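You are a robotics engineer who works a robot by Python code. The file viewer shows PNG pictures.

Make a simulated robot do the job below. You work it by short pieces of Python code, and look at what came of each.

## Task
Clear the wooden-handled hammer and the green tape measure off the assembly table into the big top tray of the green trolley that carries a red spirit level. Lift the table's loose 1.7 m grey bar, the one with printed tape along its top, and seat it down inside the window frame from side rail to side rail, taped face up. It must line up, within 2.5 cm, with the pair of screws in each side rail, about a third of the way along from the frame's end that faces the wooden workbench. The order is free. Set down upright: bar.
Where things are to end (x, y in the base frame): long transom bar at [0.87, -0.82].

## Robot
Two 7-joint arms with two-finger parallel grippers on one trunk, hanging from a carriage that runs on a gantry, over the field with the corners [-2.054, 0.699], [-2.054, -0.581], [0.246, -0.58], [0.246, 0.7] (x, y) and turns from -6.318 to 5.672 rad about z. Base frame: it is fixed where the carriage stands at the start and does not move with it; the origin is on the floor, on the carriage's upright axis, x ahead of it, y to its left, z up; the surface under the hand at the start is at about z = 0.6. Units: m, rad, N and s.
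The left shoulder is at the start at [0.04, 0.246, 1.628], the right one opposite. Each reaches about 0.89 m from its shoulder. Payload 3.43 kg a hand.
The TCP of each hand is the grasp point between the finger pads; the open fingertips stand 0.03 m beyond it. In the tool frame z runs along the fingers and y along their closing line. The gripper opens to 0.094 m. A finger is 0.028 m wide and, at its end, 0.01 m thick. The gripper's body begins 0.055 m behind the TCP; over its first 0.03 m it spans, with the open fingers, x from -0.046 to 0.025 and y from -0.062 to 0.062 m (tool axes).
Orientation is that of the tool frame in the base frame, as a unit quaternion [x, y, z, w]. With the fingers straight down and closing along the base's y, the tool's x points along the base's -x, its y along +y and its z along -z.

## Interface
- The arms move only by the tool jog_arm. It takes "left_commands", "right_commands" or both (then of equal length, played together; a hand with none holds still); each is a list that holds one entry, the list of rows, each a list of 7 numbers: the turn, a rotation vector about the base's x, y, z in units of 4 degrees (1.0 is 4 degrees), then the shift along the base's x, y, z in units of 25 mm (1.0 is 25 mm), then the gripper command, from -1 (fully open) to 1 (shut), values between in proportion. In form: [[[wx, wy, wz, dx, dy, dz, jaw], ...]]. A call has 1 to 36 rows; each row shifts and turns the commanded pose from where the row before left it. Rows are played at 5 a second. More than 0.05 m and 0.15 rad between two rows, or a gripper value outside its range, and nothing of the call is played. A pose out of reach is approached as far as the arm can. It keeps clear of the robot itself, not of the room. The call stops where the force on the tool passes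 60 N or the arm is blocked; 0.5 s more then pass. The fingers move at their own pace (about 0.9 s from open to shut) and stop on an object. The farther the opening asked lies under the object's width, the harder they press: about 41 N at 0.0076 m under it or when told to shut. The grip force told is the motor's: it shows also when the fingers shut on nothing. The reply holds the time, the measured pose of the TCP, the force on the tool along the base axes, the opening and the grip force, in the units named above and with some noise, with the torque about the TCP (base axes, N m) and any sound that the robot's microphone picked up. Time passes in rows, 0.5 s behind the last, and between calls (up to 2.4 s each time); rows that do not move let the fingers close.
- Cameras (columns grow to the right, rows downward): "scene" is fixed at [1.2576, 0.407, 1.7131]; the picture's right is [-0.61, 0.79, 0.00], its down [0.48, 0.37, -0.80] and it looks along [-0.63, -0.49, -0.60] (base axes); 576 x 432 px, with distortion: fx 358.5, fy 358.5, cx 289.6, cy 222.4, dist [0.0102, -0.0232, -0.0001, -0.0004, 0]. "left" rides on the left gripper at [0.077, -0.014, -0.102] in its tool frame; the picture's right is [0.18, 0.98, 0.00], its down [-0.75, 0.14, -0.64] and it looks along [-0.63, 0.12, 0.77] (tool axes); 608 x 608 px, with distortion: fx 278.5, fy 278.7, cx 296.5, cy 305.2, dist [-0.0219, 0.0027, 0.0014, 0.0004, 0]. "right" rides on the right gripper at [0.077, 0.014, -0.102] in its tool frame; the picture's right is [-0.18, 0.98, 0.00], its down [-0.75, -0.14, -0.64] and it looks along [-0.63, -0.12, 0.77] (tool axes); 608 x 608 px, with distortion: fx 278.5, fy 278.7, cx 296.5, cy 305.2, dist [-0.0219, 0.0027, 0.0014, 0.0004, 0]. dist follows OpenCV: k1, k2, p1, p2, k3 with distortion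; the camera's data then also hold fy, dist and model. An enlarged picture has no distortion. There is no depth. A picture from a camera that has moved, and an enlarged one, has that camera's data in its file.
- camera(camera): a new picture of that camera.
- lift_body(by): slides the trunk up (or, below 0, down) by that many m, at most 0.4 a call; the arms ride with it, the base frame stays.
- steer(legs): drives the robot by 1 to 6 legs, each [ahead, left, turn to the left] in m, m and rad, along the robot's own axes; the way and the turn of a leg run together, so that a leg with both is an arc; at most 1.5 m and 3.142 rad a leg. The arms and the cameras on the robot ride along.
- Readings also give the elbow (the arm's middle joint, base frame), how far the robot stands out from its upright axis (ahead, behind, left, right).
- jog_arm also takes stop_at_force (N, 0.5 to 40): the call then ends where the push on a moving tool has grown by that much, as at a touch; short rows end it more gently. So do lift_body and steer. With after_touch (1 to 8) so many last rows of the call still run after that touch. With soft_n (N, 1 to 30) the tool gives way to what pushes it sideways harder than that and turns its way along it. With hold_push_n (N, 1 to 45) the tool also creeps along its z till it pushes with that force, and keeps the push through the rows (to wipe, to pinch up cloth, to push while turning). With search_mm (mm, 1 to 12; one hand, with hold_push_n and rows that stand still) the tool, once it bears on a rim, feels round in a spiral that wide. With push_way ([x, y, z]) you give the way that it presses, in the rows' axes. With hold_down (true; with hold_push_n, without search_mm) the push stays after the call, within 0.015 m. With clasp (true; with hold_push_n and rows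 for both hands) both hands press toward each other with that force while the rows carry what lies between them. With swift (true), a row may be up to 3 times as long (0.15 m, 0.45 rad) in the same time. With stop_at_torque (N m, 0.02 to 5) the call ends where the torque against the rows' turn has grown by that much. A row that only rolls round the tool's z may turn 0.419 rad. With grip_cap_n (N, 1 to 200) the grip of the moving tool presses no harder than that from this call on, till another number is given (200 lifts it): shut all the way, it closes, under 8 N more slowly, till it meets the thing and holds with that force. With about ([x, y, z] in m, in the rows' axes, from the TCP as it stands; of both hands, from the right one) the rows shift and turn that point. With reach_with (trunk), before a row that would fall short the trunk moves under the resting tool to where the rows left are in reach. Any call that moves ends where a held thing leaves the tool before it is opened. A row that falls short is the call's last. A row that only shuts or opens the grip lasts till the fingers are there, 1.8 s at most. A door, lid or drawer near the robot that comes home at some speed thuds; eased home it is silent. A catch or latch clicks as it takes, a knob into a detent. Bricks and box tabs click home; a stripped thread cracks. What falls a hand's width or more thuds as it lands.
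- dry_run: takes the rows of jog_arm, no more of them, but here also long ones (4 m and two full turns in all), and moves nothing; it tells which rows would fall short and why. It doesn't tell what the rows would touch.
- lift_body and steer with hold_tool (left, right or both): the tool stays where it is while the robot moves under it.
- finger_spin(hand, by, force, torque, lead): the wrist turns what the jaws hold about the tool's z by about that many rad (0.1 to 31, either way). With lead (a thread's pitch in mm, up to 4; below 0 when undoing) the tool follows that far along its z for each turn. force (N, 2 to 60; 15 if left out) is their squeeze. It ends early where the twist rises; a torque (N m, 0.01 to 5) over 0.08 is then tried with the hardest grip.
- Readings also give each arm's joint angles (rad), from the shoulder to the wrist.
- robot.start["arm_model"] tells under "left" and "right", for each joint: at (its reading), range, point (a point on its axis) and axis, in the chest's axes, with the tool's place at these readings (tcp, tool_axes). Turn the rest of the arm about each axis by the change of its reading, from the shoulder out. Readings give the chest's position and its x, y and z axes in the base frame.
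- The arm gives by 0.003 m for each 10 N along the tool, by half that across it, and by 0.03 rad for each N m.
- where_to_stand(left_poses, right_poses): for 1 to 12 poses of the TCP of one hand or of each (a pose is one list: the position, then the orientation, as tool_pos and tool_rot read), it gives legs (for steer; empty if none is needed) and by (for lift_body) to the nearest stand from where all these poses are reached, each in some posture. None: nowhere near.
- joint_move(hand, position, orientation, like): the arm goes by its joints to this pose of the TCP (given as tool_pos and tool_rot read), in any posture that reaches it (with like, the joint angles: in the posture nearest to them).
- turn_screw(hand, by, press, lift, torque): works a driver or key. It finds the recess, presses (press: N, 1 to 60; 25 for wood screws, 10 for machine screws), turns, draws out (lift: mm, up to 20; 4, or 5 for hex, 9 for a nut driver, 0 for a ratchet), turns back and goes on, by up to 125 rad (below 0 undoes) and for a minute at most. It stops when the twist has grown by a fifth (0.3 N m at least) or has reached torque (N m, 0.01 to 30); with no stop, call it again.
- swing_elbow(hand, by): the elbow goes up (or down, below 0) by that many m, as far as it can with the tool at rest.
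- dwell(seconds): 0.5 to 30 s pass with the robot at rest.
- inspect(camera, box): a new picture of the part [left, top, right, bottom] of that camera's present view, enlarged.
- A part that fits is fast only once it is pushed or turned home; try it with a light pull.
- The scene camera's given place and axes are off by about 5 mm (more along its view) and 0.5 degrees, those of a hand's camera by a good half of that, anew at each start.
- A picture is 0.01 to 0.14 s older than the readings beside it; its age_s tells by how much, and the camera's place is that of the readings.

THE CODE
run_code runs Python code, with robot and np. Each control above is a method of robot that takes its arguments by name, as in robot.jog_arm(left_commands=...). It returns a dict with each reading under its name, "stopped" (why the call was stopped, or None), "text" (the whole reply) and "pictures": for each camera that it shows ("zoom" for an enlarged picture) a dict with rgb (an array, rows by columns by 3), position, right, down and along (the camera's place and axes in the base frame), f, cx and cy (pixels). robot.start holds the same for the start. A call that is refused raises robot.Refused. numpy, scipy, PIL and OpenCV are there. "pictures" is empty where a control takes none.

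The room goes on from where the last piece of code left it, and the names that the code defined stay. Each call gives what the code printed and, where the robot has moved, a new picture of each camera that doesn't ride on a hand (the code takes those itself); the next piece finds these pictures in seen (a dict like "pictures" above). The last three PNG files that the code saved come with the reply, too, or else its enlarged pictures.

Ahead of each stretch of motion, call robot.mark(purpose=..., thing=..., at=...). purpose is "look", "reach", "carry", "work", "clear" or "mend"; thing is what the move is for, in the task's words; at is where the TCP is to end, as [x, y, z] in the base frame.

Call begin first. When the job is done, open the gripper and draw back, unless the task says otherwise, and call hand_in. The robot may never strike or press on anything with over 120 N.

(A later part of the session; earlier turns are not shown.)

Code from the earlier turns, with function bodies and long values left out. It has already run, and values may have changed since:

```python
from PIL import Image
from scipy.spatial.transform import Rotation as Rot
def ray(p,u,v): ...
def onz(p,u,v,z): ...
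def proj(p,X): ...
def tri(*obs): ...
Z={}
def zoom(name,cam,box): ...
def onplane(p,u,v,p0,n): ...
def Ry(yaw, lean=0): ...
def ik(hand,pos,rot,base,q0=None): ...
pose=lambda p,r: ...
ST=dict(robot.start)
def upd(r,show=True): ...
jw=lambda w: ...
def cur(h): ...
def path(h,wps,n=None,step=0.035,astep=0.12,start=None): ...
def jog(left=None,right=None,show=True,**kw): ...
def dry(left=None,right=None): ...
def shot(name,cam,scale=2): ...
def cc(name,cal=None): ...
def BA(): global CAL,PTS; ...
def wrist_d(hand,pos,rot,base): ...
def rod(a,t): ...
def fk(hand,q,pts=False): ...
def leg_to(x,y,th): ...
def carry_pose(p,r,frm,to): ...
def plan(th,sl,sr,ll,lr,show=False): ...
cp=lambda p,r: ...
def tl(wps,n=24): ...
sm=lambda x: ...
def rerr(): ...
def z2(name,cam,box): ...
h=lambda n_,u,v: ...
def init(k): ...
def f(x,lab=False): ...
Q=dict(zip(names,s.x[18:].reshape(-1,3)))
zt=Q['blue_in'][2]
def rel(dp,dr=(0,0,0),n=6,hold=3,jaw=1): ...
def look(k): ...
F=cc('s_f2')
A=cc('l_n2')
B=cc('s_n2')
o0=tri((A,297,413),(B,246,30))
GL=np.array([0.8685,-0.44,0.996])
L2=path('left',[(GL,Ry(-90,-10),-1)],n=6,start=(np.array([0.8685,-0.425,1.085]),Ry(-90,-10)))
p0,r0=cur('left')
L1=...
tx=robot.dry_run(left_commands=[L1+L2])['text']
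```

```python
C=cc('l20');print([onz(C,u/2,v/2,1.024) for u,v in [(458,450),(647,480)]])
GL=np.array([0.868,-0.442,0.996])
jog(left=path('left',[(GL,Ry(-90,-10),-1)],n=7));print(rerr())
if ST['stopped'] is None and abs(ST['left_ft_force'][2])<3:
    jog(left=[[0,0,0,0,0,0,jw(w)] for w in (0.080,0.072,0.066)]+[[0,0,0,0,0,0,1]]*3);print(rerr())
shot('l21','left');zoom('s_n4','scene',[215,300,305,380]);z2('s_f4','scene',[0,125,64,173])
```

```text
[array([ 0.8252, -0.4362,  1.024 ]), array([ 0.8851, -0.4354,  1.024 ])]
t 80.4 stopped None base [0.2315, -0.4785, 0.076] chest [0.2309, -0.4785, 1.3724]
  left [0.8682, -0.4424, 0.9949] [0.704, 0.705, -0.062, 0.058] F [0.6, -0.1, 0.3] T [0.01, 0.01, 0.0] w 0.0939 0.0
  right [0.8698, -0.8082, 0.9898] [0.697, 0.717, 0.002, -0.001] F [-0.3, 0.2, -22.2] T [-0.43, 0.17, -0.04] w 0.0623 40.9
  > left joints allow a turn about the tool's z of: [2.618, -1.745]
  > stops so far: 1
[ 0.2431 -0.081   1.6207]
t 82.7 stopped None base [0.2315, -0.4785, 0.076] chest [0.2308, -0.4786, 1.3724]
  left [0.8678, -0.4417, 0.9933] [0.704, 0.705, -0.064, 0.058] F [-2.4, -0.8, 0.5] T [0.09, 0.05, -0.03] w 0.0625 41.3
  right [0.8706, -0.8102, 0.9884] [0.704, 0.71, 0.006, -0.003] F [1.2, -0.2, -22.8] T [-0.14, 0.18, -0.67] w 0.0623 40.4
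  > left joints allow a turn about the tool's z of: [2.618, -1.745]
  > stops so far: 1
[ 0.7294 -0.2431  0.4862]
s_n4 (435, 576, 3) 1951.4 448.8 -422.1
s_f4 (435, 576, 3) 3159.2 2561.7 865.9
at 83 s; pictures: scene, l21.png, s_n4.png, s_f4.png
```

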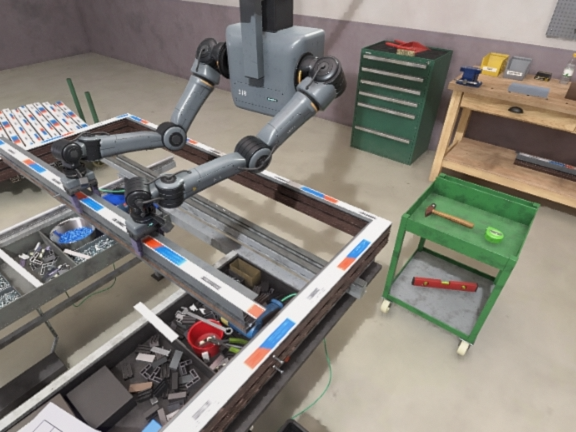

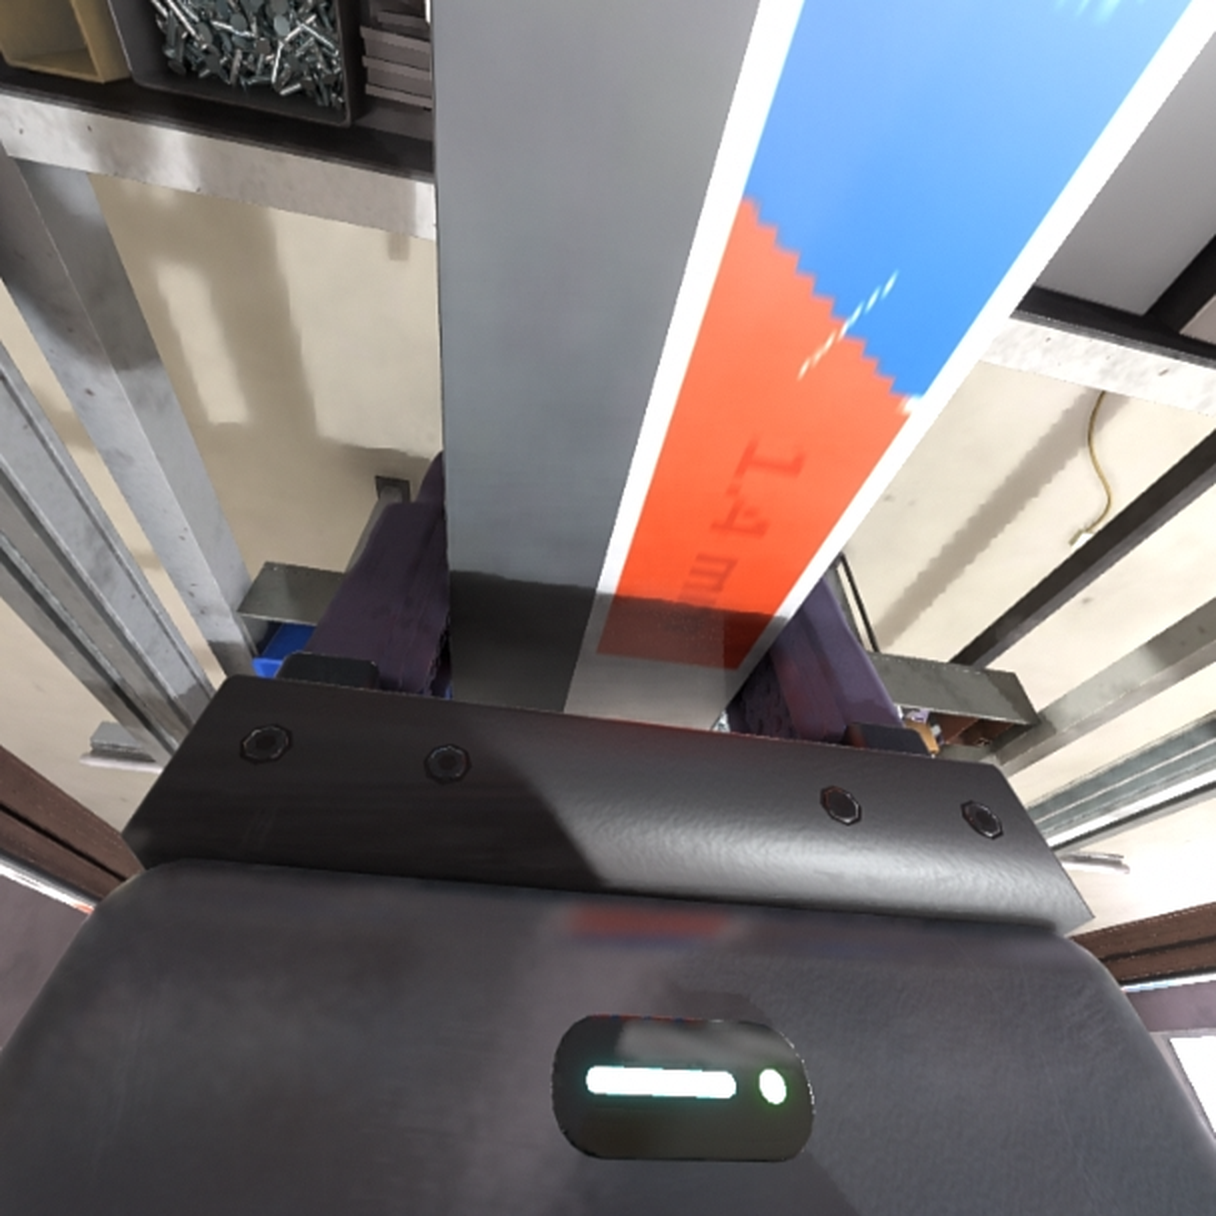

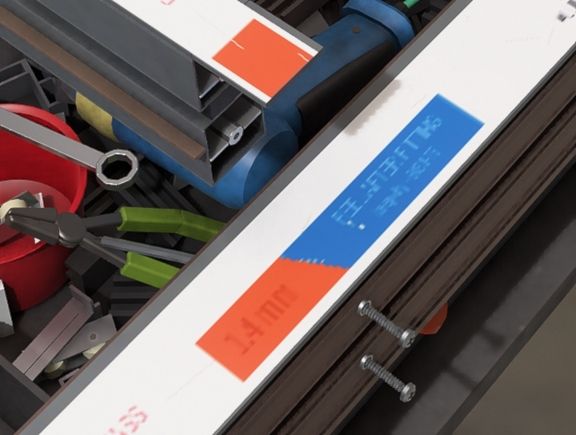

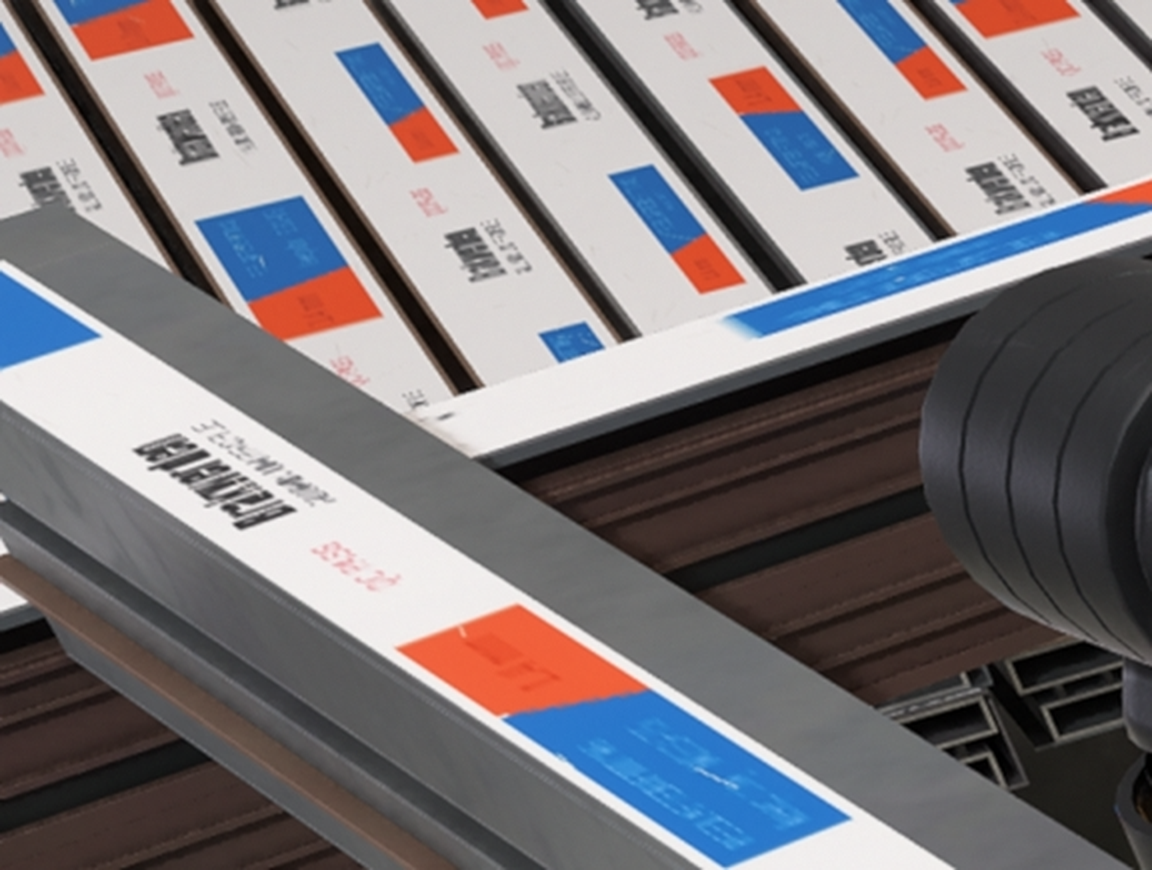

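```python
ey=np.array([0,1.,0])
def ends(kn,a,kf,b_,yR=None):
    yR=ST['right_tool_pos'][1] if yR is None else yR
    o=onplane(cc(kn),*a,np.array([0,yR+0.799,0]),ey);b4=onplane(cc(kf),b_[0]/2-.25,b_[1]/2-.25,np.array([0,yR-0.7247,0]),ey)
    v=(o-b4)/np.linalg.norm(o-b4);print('o0',o,'b4',b4,'pitch',np.degrees(v[2]),'yaw',-np.degrees(v[0]));return o,b4,v
o,b4,v=ends('s_n4',(253,18),'s_f4',(103,336))
print('far bottom corner',onplane(cc('s_f4'),37,330,b4+[0.031,0,0],np.array([1.,0,0])),onz(cc('s_f4'),37,330,b4[2]-0.097))
print('near bottom corner',onplane(cc('s_n4'),212,187,o+[0,-0.0075,0],ey))
```

```text
o0 [ 0.8634 -0.0112  1.0289] b4 [ 0.873  -1.5349  0.9947] pitch 1.2864265003590827 yaw 0.36066864642122015
far bottom corner [ 0.904  -1.5843  0.8979] [ 0.9039 -1.5847  0.8977]
near bottom corner [ 0.8915 -0.0187  0.9288]
at 83 s; pictures: none, as the robot has not moved
```

```python
F=cc('s_f3');b4_=onplane(F,77.7,121.2,np.array([0,-0.8105-0.7247,0]),ey);print(b4_,'tape end',onz(F,30.7,80.7,b4_[2]+0.0004),'bottom corner',onplane(F,61.5,278,b4_+[0.031,0,0],np.array([1.,0,0])))
C=cc('r_rail9');print('grey',onz(C,0,319,zt),onz(C,607,470,zt),'white',onz(C,0,333,zt),'outer',onz(C,0,400,zt),onz(C,590,530,zt))
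print('label corner',tri((C,310,437),(cc('s_bar'),273,157)),onz(C,310,437,zt),onz(cc('s_bar'),273,157,zt),tri((C,310,437),(cc('r12'),28.5,419)))
C=cc('r_far9');print('grey',onz(C,0,327,zt),onz(C,252,394,zt))
```

```text
[ 0.8528 -1.5352  1.013 ] tape end [ 0.8486 -1.6078  1.0134] bottom corner [ 0.8838 -1.5785  0.9223]
grey [ 0.4442 -1.6173  0.9029] [ 0.6216 -1.6119  0.9029] white [ 0.4433 -1.6262  0.9029] outer [ 0.4383 -1.6722  0.9029] [ 0.6231 -1.663   0.9029]
label corner (array([ 0.5207, -1.6781,  0.8849]), [0.0002, 0.0002]) [ 0.5274 -1.6438  0.9029] [ 0.5366 -1.6334  0.9029] (array([ 0.5297, -1.6695,  0.8904]), [0.0073, 0.0073])
grey [ 0.7876 -1.6149  0.9029] [ 0.9455 -1.6161  0.9029]
at 83 s; pictures: none, as the robot has not moved
```

```python
robot.mark(purpose='carry',thing='long grey bar into the window frame',at=[0.87,-0.813,0.884])
jog(left=rel([0.0015,-0.0025,-0.0045],[-1.0,0,-0.3],n=5,hold=2),right=rel([0,-0.0025,0.003],[-1.0,0,-0.3],n=5,hold=2));print(rerr())
zoom('s_n5','scene',[215,300,305,380]);z2('s_f5','scene',[0,125,64,173])
if ST['stopped'] is None and abs(rerr()[0]+0.3)<0.7:
    upd(robot.lift_body(by=-0.05,stop_at_force=7));print(rerr())
    zoom('s_n6','scene',[215,300,305,380]);z2('s_f6','scene',[0,130,64,178])
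```

```text
t 84.2 stopped None base [0.2315, -0.4785, 0.076] chest [0.2309, -0.4786, 1.3724]
  left [0.8682, -0.4452, 0.9901] [0.705, 0.703, -0.07, 0.064] F [-3.3, 1.0, 0.5] T [-0.15, 0.16, -0.07] w 0.0625 41.0
  right [0.8697, -0.8121, 0.9921] [0.706, 0.708, 0.0, 0.002] F [1.9, -1.6, -21.9] T [0.0, 0.01, -0.62] w 0.0623 41.0
  > left joints allow a turn about the tool's z of: [2.443, -1.571]
  > right joints allow a turn about the tool's z of: [2.793, -1.745]
  > stops so far: 1
[-0.1621 -0.1621  0.1621]
s_n5 (435, 576, 3) 1951.4 448.8 -422.1
s_f5 (435, 576, 3) 3159.2 2561.7 865.9
t 88.0 stopped the force on the tool changed by as much as was asked; the commanded pose is now the measured one base [0.2315, -0.4785, 0.076] chest [0.23, -0.4786, 1.3247]
  left [0.8704, -0.4451, 0.9443] [0.706, 0.702, -0.068, 0.06] F [-0.9, -0.3, 1.2] T [-0.17, -0.02, -0.1] w 0.0625 41.1
  right [0.8696, -0.8117, 0.9437] [0.708, 0.706, 0.002, -0.002] F [1.2, 0.2, -24.2] T [-0.37, 0.2, -0.45] w 0.0623 41.1
  > stops so far: 1
  > stopped: the force on the tool changed by as much as was asked; the commanded pose is now the measured one
[ 0.3242  0.     -0.1621]
s_n6 (435, 576, 3) 1951.4 448.8 -422.1
s_f6 (435, 576, 3) 3159.2 2561.7 821.8
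at 88 s; pictures: scene, s_f5.png, s_n6.png, s_f6.png
```

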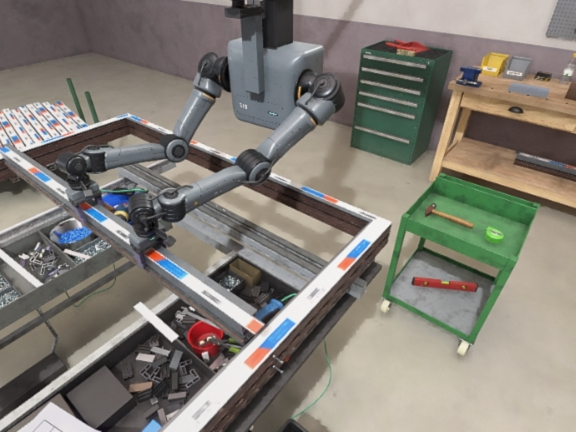

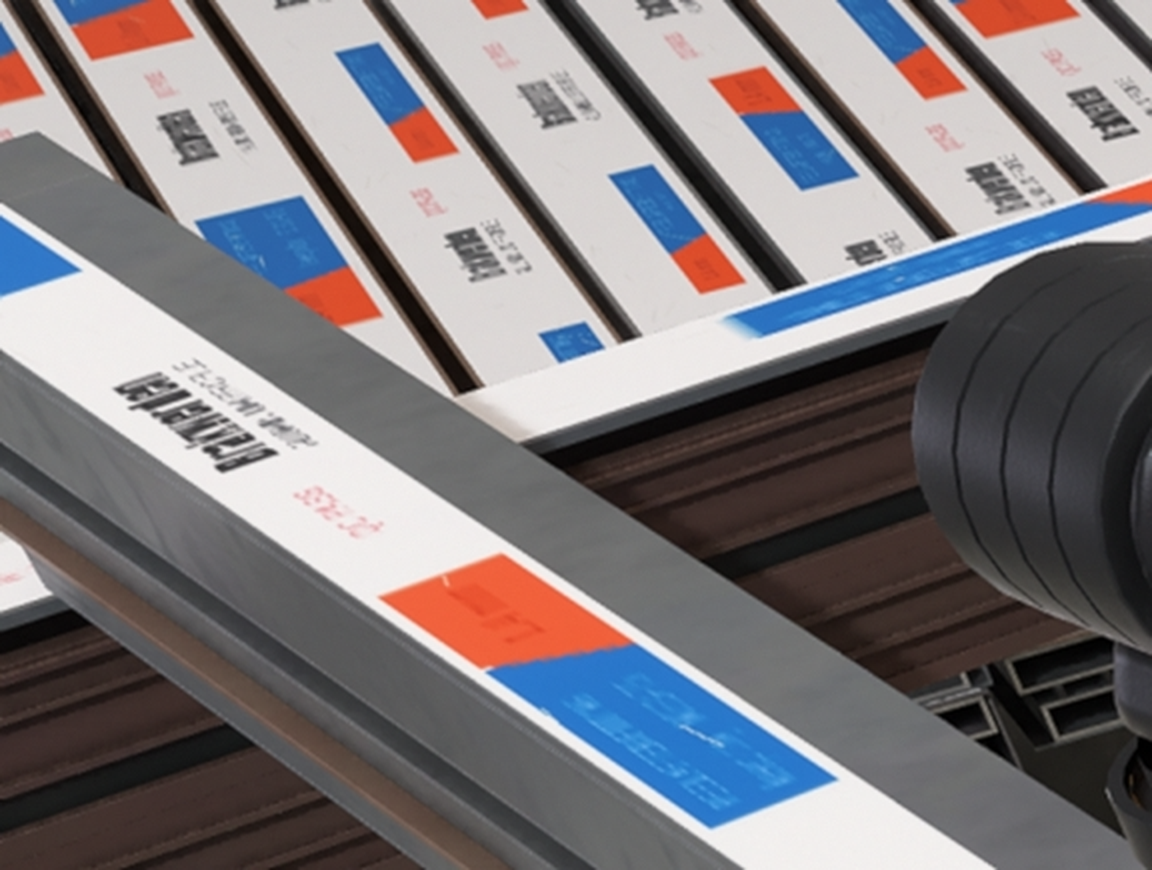

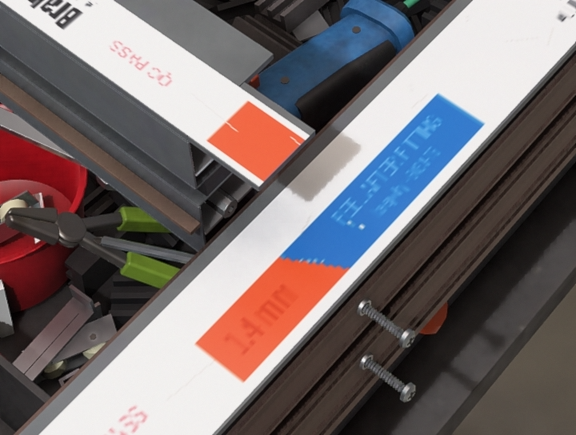

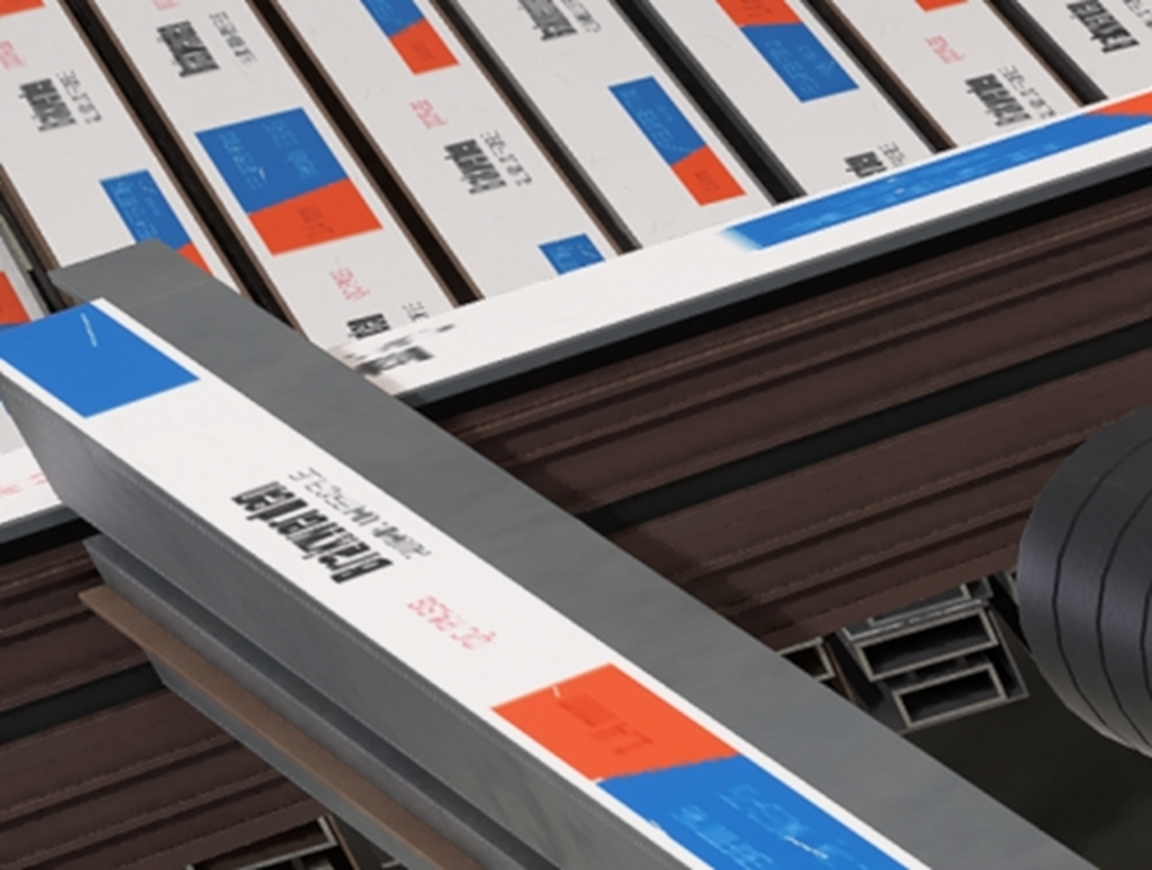

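```python
o,b4,v=ends('s_n6',(247,100),'s_f6',(200,379))
F=cc('s_f6');print('tape end',onz(F,51,148.5,b4[2]-0.001),'far bottom',onplane(F,82,341,b4+[0.031,0,0],np.array([1.,0,0])),'tab tip',onz(F,80,119,b4[2]-0.001))
zoom('s_n7','scene',[232,315,282,355])
for nm in ['l_n3','r_tape']:Image.fromarray(Z[nm]['rgb']).resize((1216,1216),Image.LANCZOS).save(nm+'b.png')
im=Image.fromarray(Z['r1']['rgb']).crop((500,330,608,470)).resize((864,1120),Image.LANCZOS).point(lambda x:min(255,int(255*(x/255)**0.55)));im.save('r1b.png')
```

```text
o0 [ 0.87   -0.0127  0.9766] b4 [ 0.8669 -1.5364  0.955 ] pitch 0.8109949625062927 yaw -0.11991620494575139
tape end [ 0.8634 -1.6114  0.954 ] far bottom [ 0.8979 -1.5836  0.8622] tab tip [ 0.8394 -1.6391  0.954 ]
s_n7 (435, 576, 3) 3906.9 642.7 -1008.6
at 88 s; pictures: l_n3b.png, r_tapeb.png, r1b.png
```

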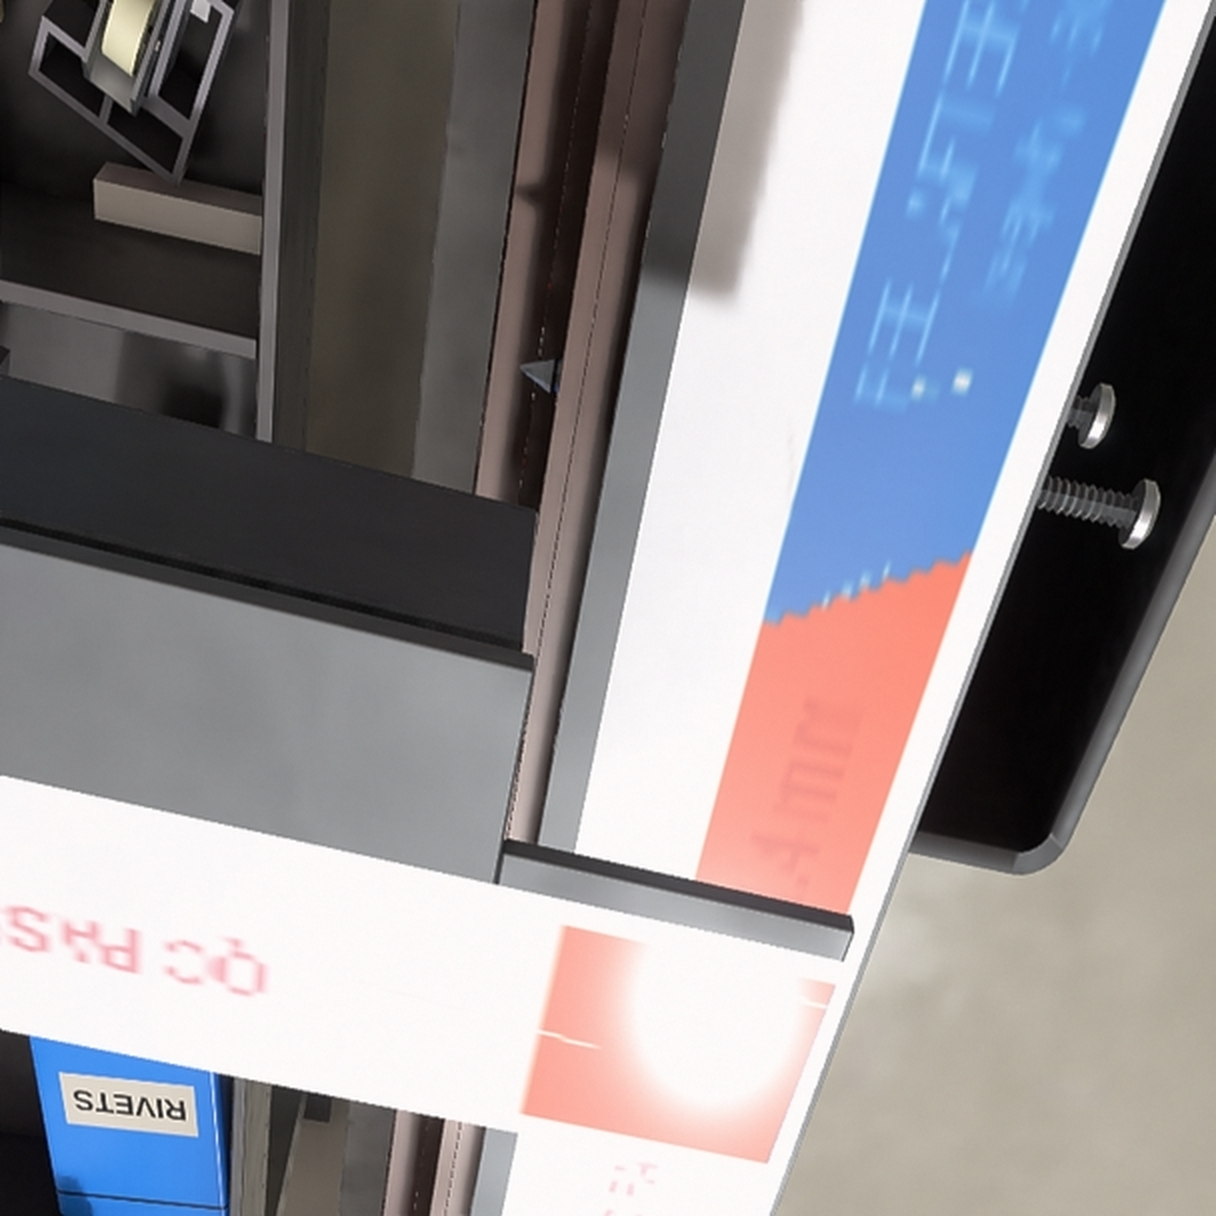

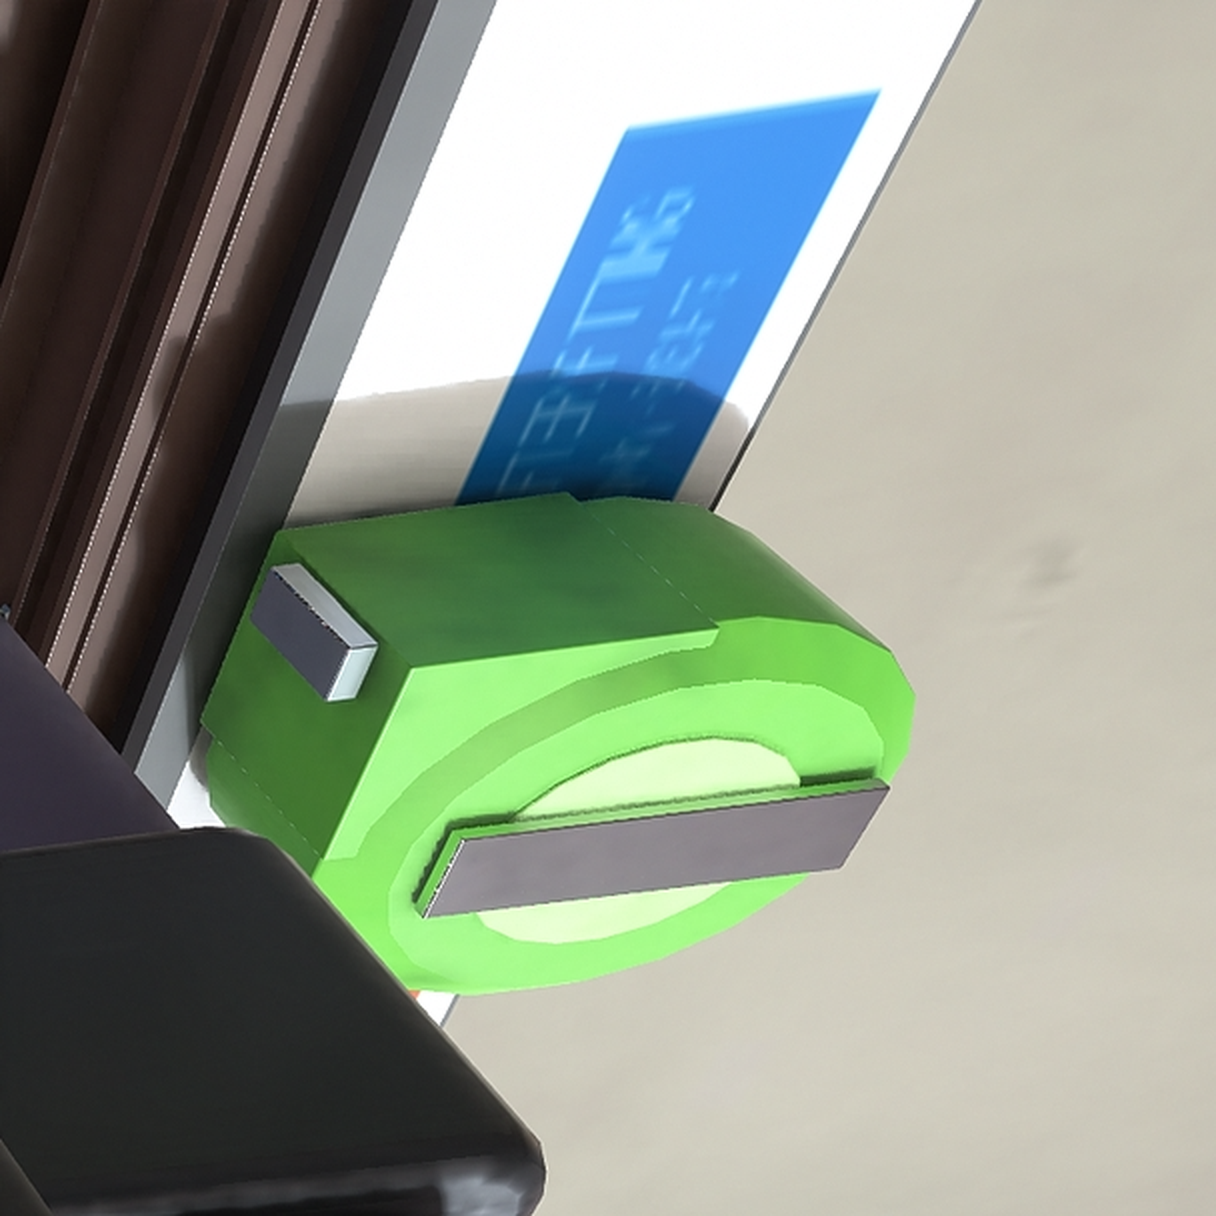

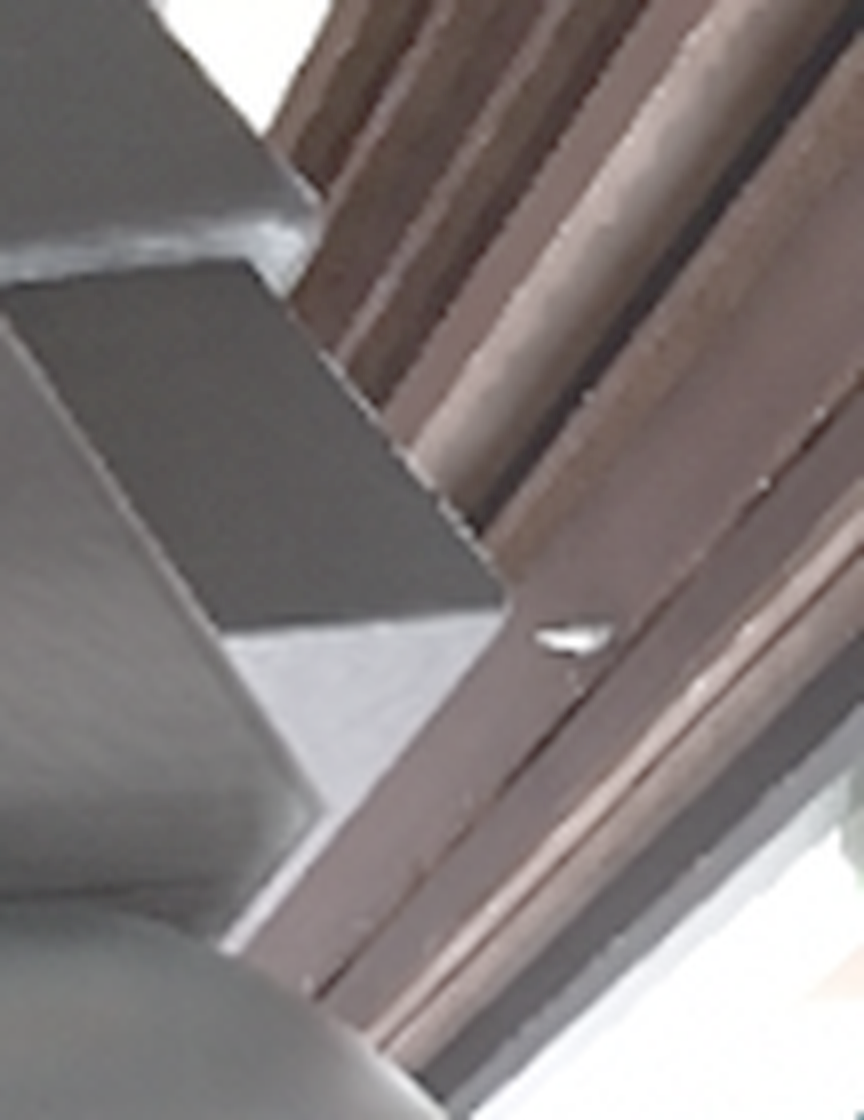

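```python
jog(left=rel([0,-0.0055,0.0012],[-0.35,0,0],n=4,hold=0),right=rel([0.0005,-0.0055,0.0035],[-0.35,0,0],n=4,hold=0),stop_at_force=8);print(rerr())
if ST['stopped'] is None:
    upd(robot.lift_body(by=-0.072,stop_at_force=8));print(rerr())
zoom('s_n8','scene',[215,305,305,385]);z2('s_f8','scene',[0,135,64,183])
```

```text
t 90.1 stopped None base [0.2315, -0.4785, 0.076] chest [0.23, -0.4786, 1.3247]
  left [0.8707, -0.4508, 0.9461] [0.703, 0.705, -0.07, 0.063] F [0.1, -3.4, 1.5] T [0.09, 0.12, 0.27] w 0.0625 41.4
  right [0.8713, -0.8171, 0.9477] [0.704, 0.71, -0.001, 0.001] F [-0.4, 3.6, -22.5] T [-0.08, 0.09, -0.13] w 0.0623 41.3
  > left joints allow a turn about the tool's z of: [2.443, -1.396]
  > right joints allow a turn about the tool's z of: [2.793, -1.745]
  > stops so far: 1
[-0.1621 -0.      0.4862]
t 92.8 stopped the force on the tool changed by as much as was asked; the commanded pose is now the measured one base [0.2315, -0.4785, 0.076] chest [0.231, -0.4784, 1.3002]
  left [0.8709, -0.451, 0.9232] [0.704, 0.704, -0.068, 0.061] F [-1.1, -0.8, 0.7] T [0.05, -0.06, 0.03] w 0.0625 41.2
  right [0.8733, -0.8183, 0.9205] [0.705, 0.709, 0.001, -0.001] F [0.9, 0.4, -22.8] T [-0.2, 0.24, -0.28] w 0.0623 41.3
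  > stops so far: 1
  > stopped: the force on the tool changed by as much as was asked; the commanded pose is now the measured one
[0.1621 0.     0.3242]
s_n8 (435, 576, 3) 1953.4 448.9 -449.9
s_f8 (435, 576, 3) 3163.3 2564.3 778.1
at 93 s; pictures: scene, s_n8.png, s_f8.png
```

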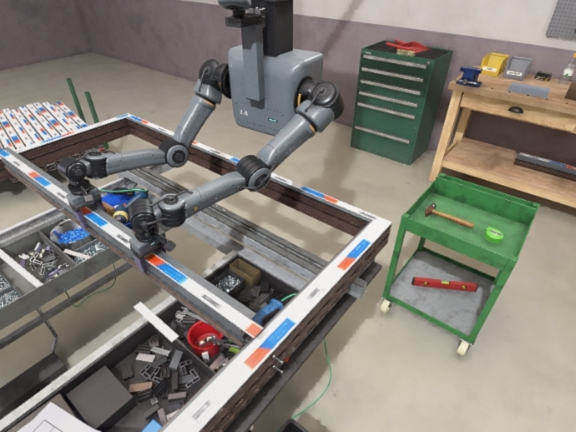

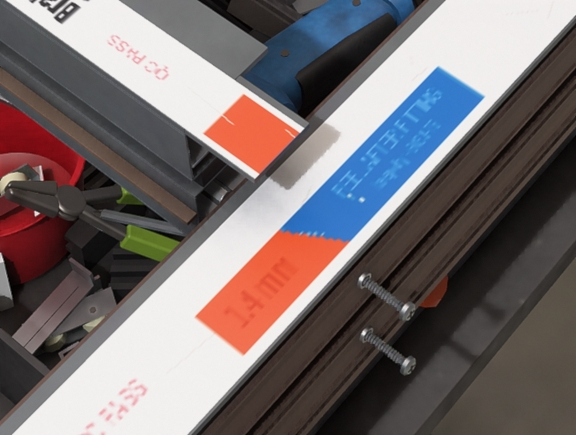

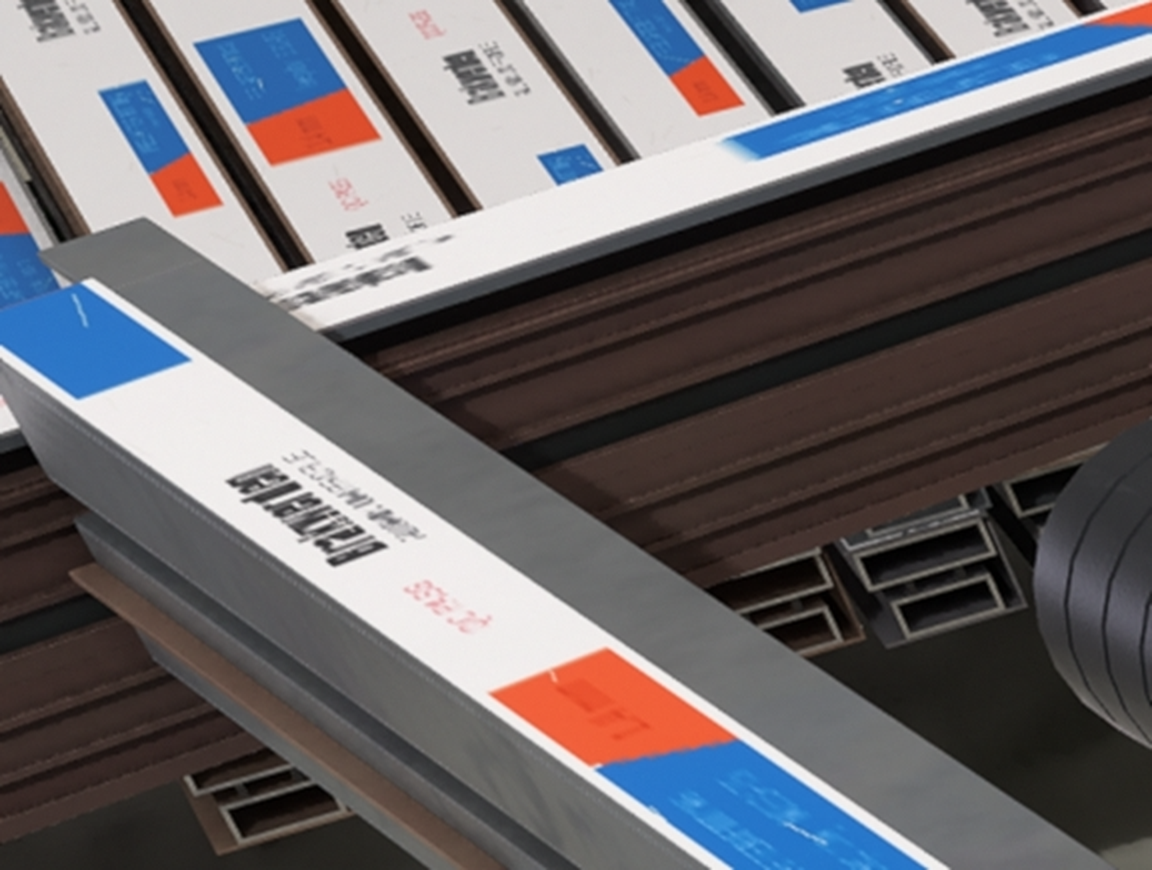

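```python
o,b4,v=ends('s_n8',(243,93),'s_f8',(192,360))
if abs(o[2]-0.098-0.85)<0.008:
    jog(left=rel([-0.0005,-0.0075,0.001],[-0.25,0,-0.15],n=5,hold=0),right=rel([-0.002,-0.0075,0.0028],[-0.25,0,-0.15],n=5,hold=0),stop_at_force=8);print(rerr())
    print('sum Fy',ST['left_ft_force'][1]+ST['right_ft_force'][1])
    if ST['stopped'] is None and abs(ST['left_ft_force'][1]+ST['right_ft_force'][1])<3:
        upd(robot.lift_body(by=-0.05,stop_at_force=9));print(rerr())
zoom('s_n9','scene',[215,305,305,385]);z2('s_f9','scene',[0,135,64,183])
```

```text
o0 [ 0.8676 -0.0193  0.9535] b4 [ 0.8743 -1.543   0.9357] pitch 0.6696155827118732 yaw 0.2537341250856415
t 94.1 stopped None base [0.2315, -0.4785, 0.077] chest [0.2315, -0.4781, 1.3002]
  left [0.8699, -0.4583, 0.9247] [0.705, 0.703, -0.07, 0.062] F [-1.8, 3.3, 1.1] T [-0.27, 0.3, -0.05] w 0.0625 41.1
  right [0.871, -0.8238, 0.9253] [0.706, 0.708, 0.001, 0.001] F [2.4, -0.6, -23.4] T [0.29, -0.11, -0.2] w 0.0624 41.4
  > left joints allow a turn about the tool's z of: [2.443, -1.047]
  > right joints allow a turn about the tool's z of: [2.793, -1.571]
  > stops so far: 1
[ 0.     -0.1621  0.1621]
sum Fy 2.6999999999999997
t 97.4 stopped the force on the tool changed by as much as was asked; the commanded pose is now the measured one base [0.2315, -0.4786, 0.076] chest [0.2321, -0.4776, 1.2577]
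  left [0.87, -0.4591, 0.8808] [0.704, 0.704, -0.069, 0.065] F [-6.2, 2.0, 0.9] T [-0.06, -0.58, 0.18] w 0.0625 40.8
  right [0.8703, -0.8253, 0.8849] [0.706, 0.709, 0.001, 0.003] F [5.6, 0.3, -19.3] T [0.13, 0.6, -0.28] w 0.0624 41.2
  > stops so far: 1
  > stopped: the force on the tool changed by as much as was asked; the commanded pose is now the measured one
[-0.162  -0.3239  0.2429]
s_n9 (435, 576, 3) 1953.4 448.9 -449.9
s_f9 (435, 576, 3) 3163.3 2564.3 778.1
at 97 s; pictures: scene, s_n9.png, s_f9.png
```

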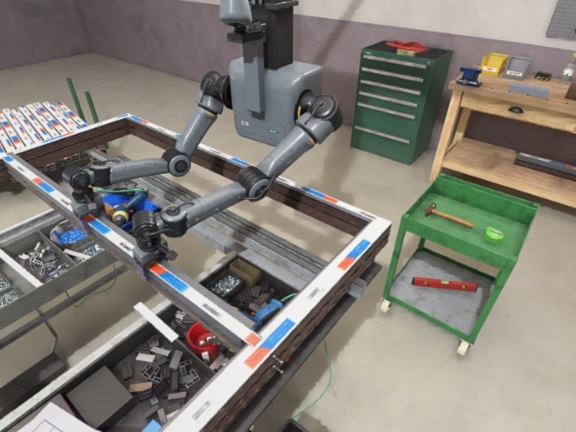

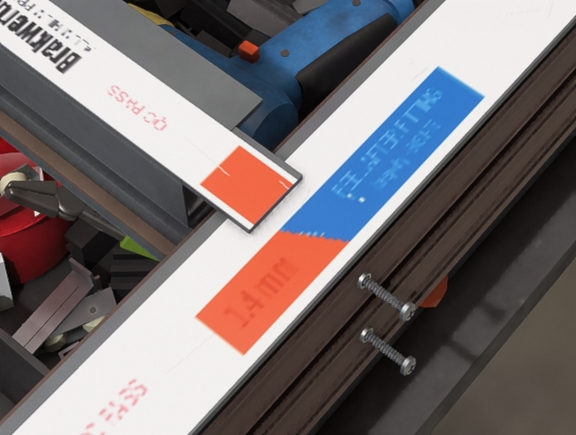

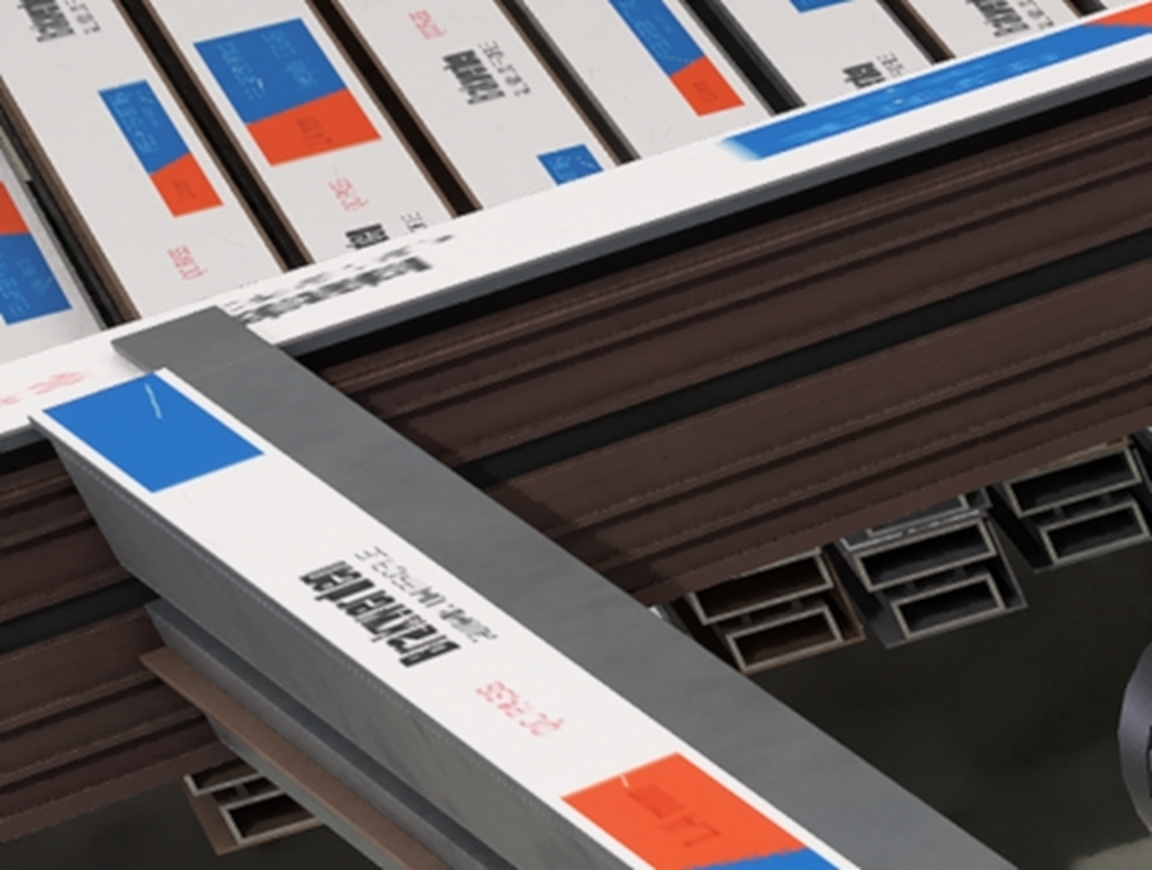

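```python
o,b4,v=ends('s_n9',(238,145),'s_f9',(265,454))
jog(left=rel([0,0,-0.0015],n=4,hold=3),right=rel([0,0,-0.0035],n=4,hold=3));print(rerr())
zoom('s_n10','scene',[228,318,288,372]);z2('s_f10','scene',[0,135,64,183])
```

```text
o0 [ 0.8675 -0.0263  0.9071] b4 [ 0.868  -1.55    0.9032] pitch 0.14514757650327384 yaw 0.01622244349933136
t 99.0 stopped None base [0.2315, -0.4785, 0.076] chest [0.2324, -0.4776, 1.2577]
  left [0.8706, -0.4579, 0.8811] [0.704, 0.704, -0.069, 0.065] F [-3.5, 3.8, 1.2] T [-0.19, -0.72, 0.3] w 0.0627 40.9
  right [0.8708, -0.8253, 0.8851] [0.707, 0.708, 0.003, 0.004] F [0.8, 2.7, -12.8] T [0.03, 0.62, -0.27] w 0.0626 40.7
  > left joints allow a turn about the tool's z of: [2.443, -1.047]
  > right joints allow a turn about the tool's z of: [2.793, -1.571]
  > stops so far: 1
[-0.081  -0.5669  0.081 ]
s_n10 (435, 576, 3) 2892.4 542.5 -771.0
s_f10 (435, 576, 3) 3163.3 2564.3 778.1
at 99 s; pictures: scene, s_n10.png, s_f10.png
```

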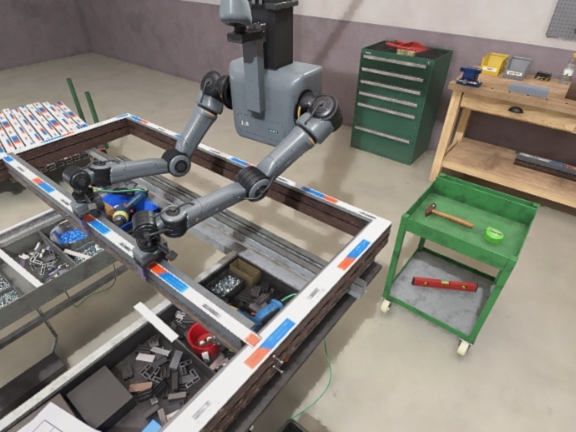

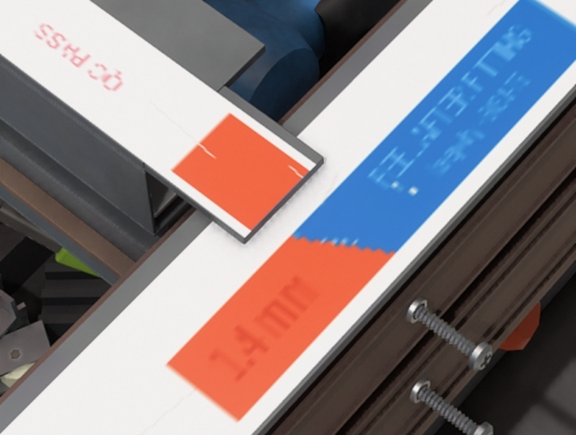

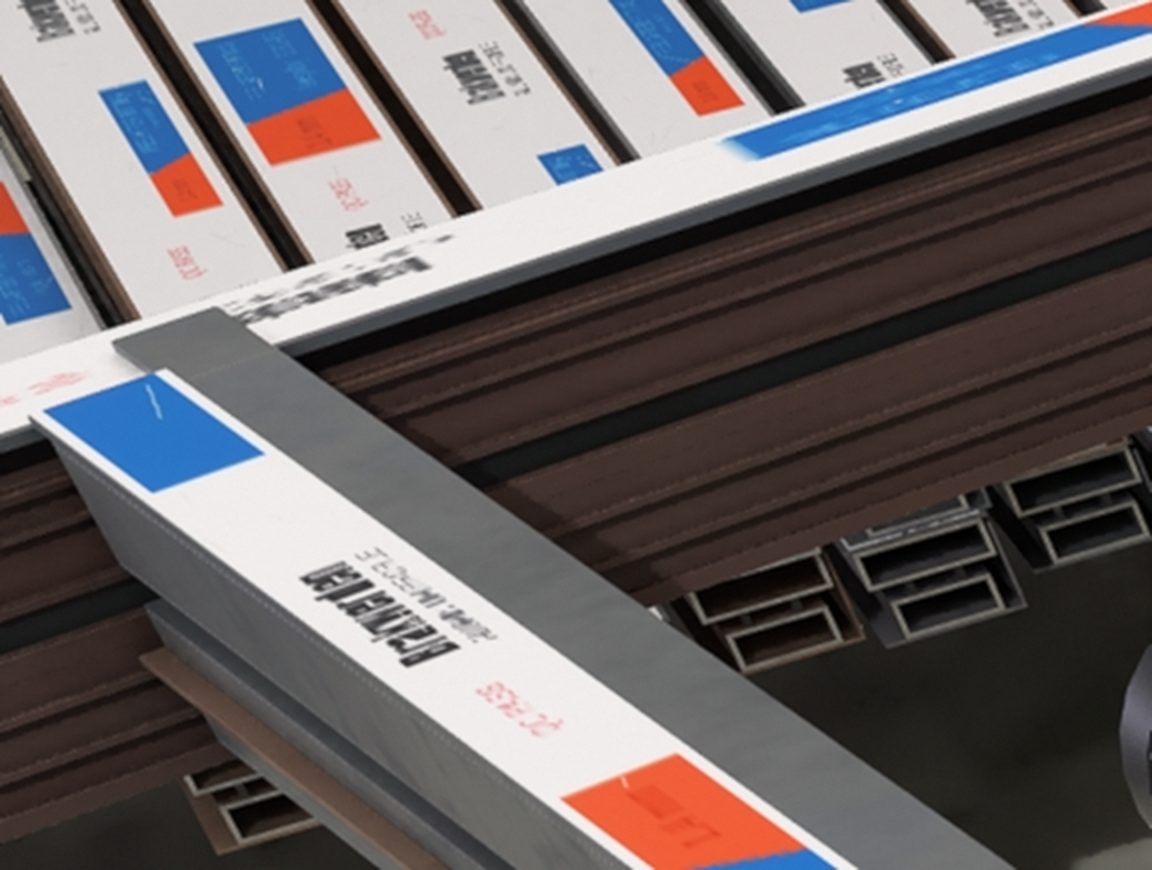

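```python
jog(left=rel([0,0,0],n=3,hold=2),right=rel([0,0,-0.004],n=3,hold=2))
robot.mark(purpose='clear',thing='long grey bar',at=[0.87,-0.825,1.085])
jog(left=[[0,0,0,0,0,0,-1]],right=[[0,0,0,0,0,0,-1]])
if min(ST['left_grip_width'],ST['right_grip_width'])>0.085:
    upd(robot.lift_body(by=0.2))
zoom('s_n11','scene',[215,305,305,385]);z2('s_f11','scene',[0,135,64,183]);shot('l22','left')
```

```text
t 100.1 stopped None base [0.2315, -0.4785, 0.076] chest [0.2326, -0.4776, 1.2578]
  left [0.871, -0.4579, 0.8806] [0.705, 0.703, -0.067, 0.065] F [-0.5, 2.6, 0.1] T [-0.16, -0.82, 0.25] w 0.0627 40.8
  right [0.8695, -0.824, 0.8853] [0.706, 0.708, 0.004, 0.007] F [-2.7, 5.5, -4.9] T [0.1, 0.33, -0.31] w 0.0622 41.1
  > left joints allow a turn about the tool's z of: [2.443, -1.047]
  > right joints allow a turn about the tool's z of: [2.793, -1.571]
  > stops so far: 1
t 102.9 stopped None base [0.2315, -0.4785, 0.076] chest [0.2315, -0.481, 1.2578]
  left [0.8694, -0.459, 0.88] [0.704, 0.704, -0.069, 0.064] F [0.4, -0.1, 0.2] T [0.0, 0.0, -0.02] w 0.0938 0.0
  right [0.8692, -0.8247, 0.8846] [0.707, 0.708, -0.001, 0.006] F [-0.7, 0.4, 0.2] T [-0.01, 0.0, 0.01] w 0.094 0.0
  > left joints allow a turn about the tool's z of: [2.443, -1.047]
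  > right joints allow a turn about the tool's z of: [2.793, -1.396]
  > stops so far: 1
t 105.9 stopped None base [0.2315, -0.4785, 0.076] chest [0.2313, -0.4795, 1.4577]
  left [0.8694, -0.4579, 1.0799] [0.705, 0.703, -0.069, 0.065] F [0.2, -0.9, 0.5] T [0.02, -0.01, -0.02] w 0.0938 0.1
  right [0.8694, -0.8245, 1.084] [0.707, 0.708, -0.001, 0.005] F [0.5, 0.1, 0.2] T [0.01, -0.04, -0.01] w 0.094 0.1
  > stops so far: 1
s_n11 (435, 576, 3) 1953.4 448.9 -449.9
s_f11 (435, 576, 3) 3163.3 2564.3 778.1
at 106 s; pictures: scene, s_n11.png, s_f11.png, l22.png
```

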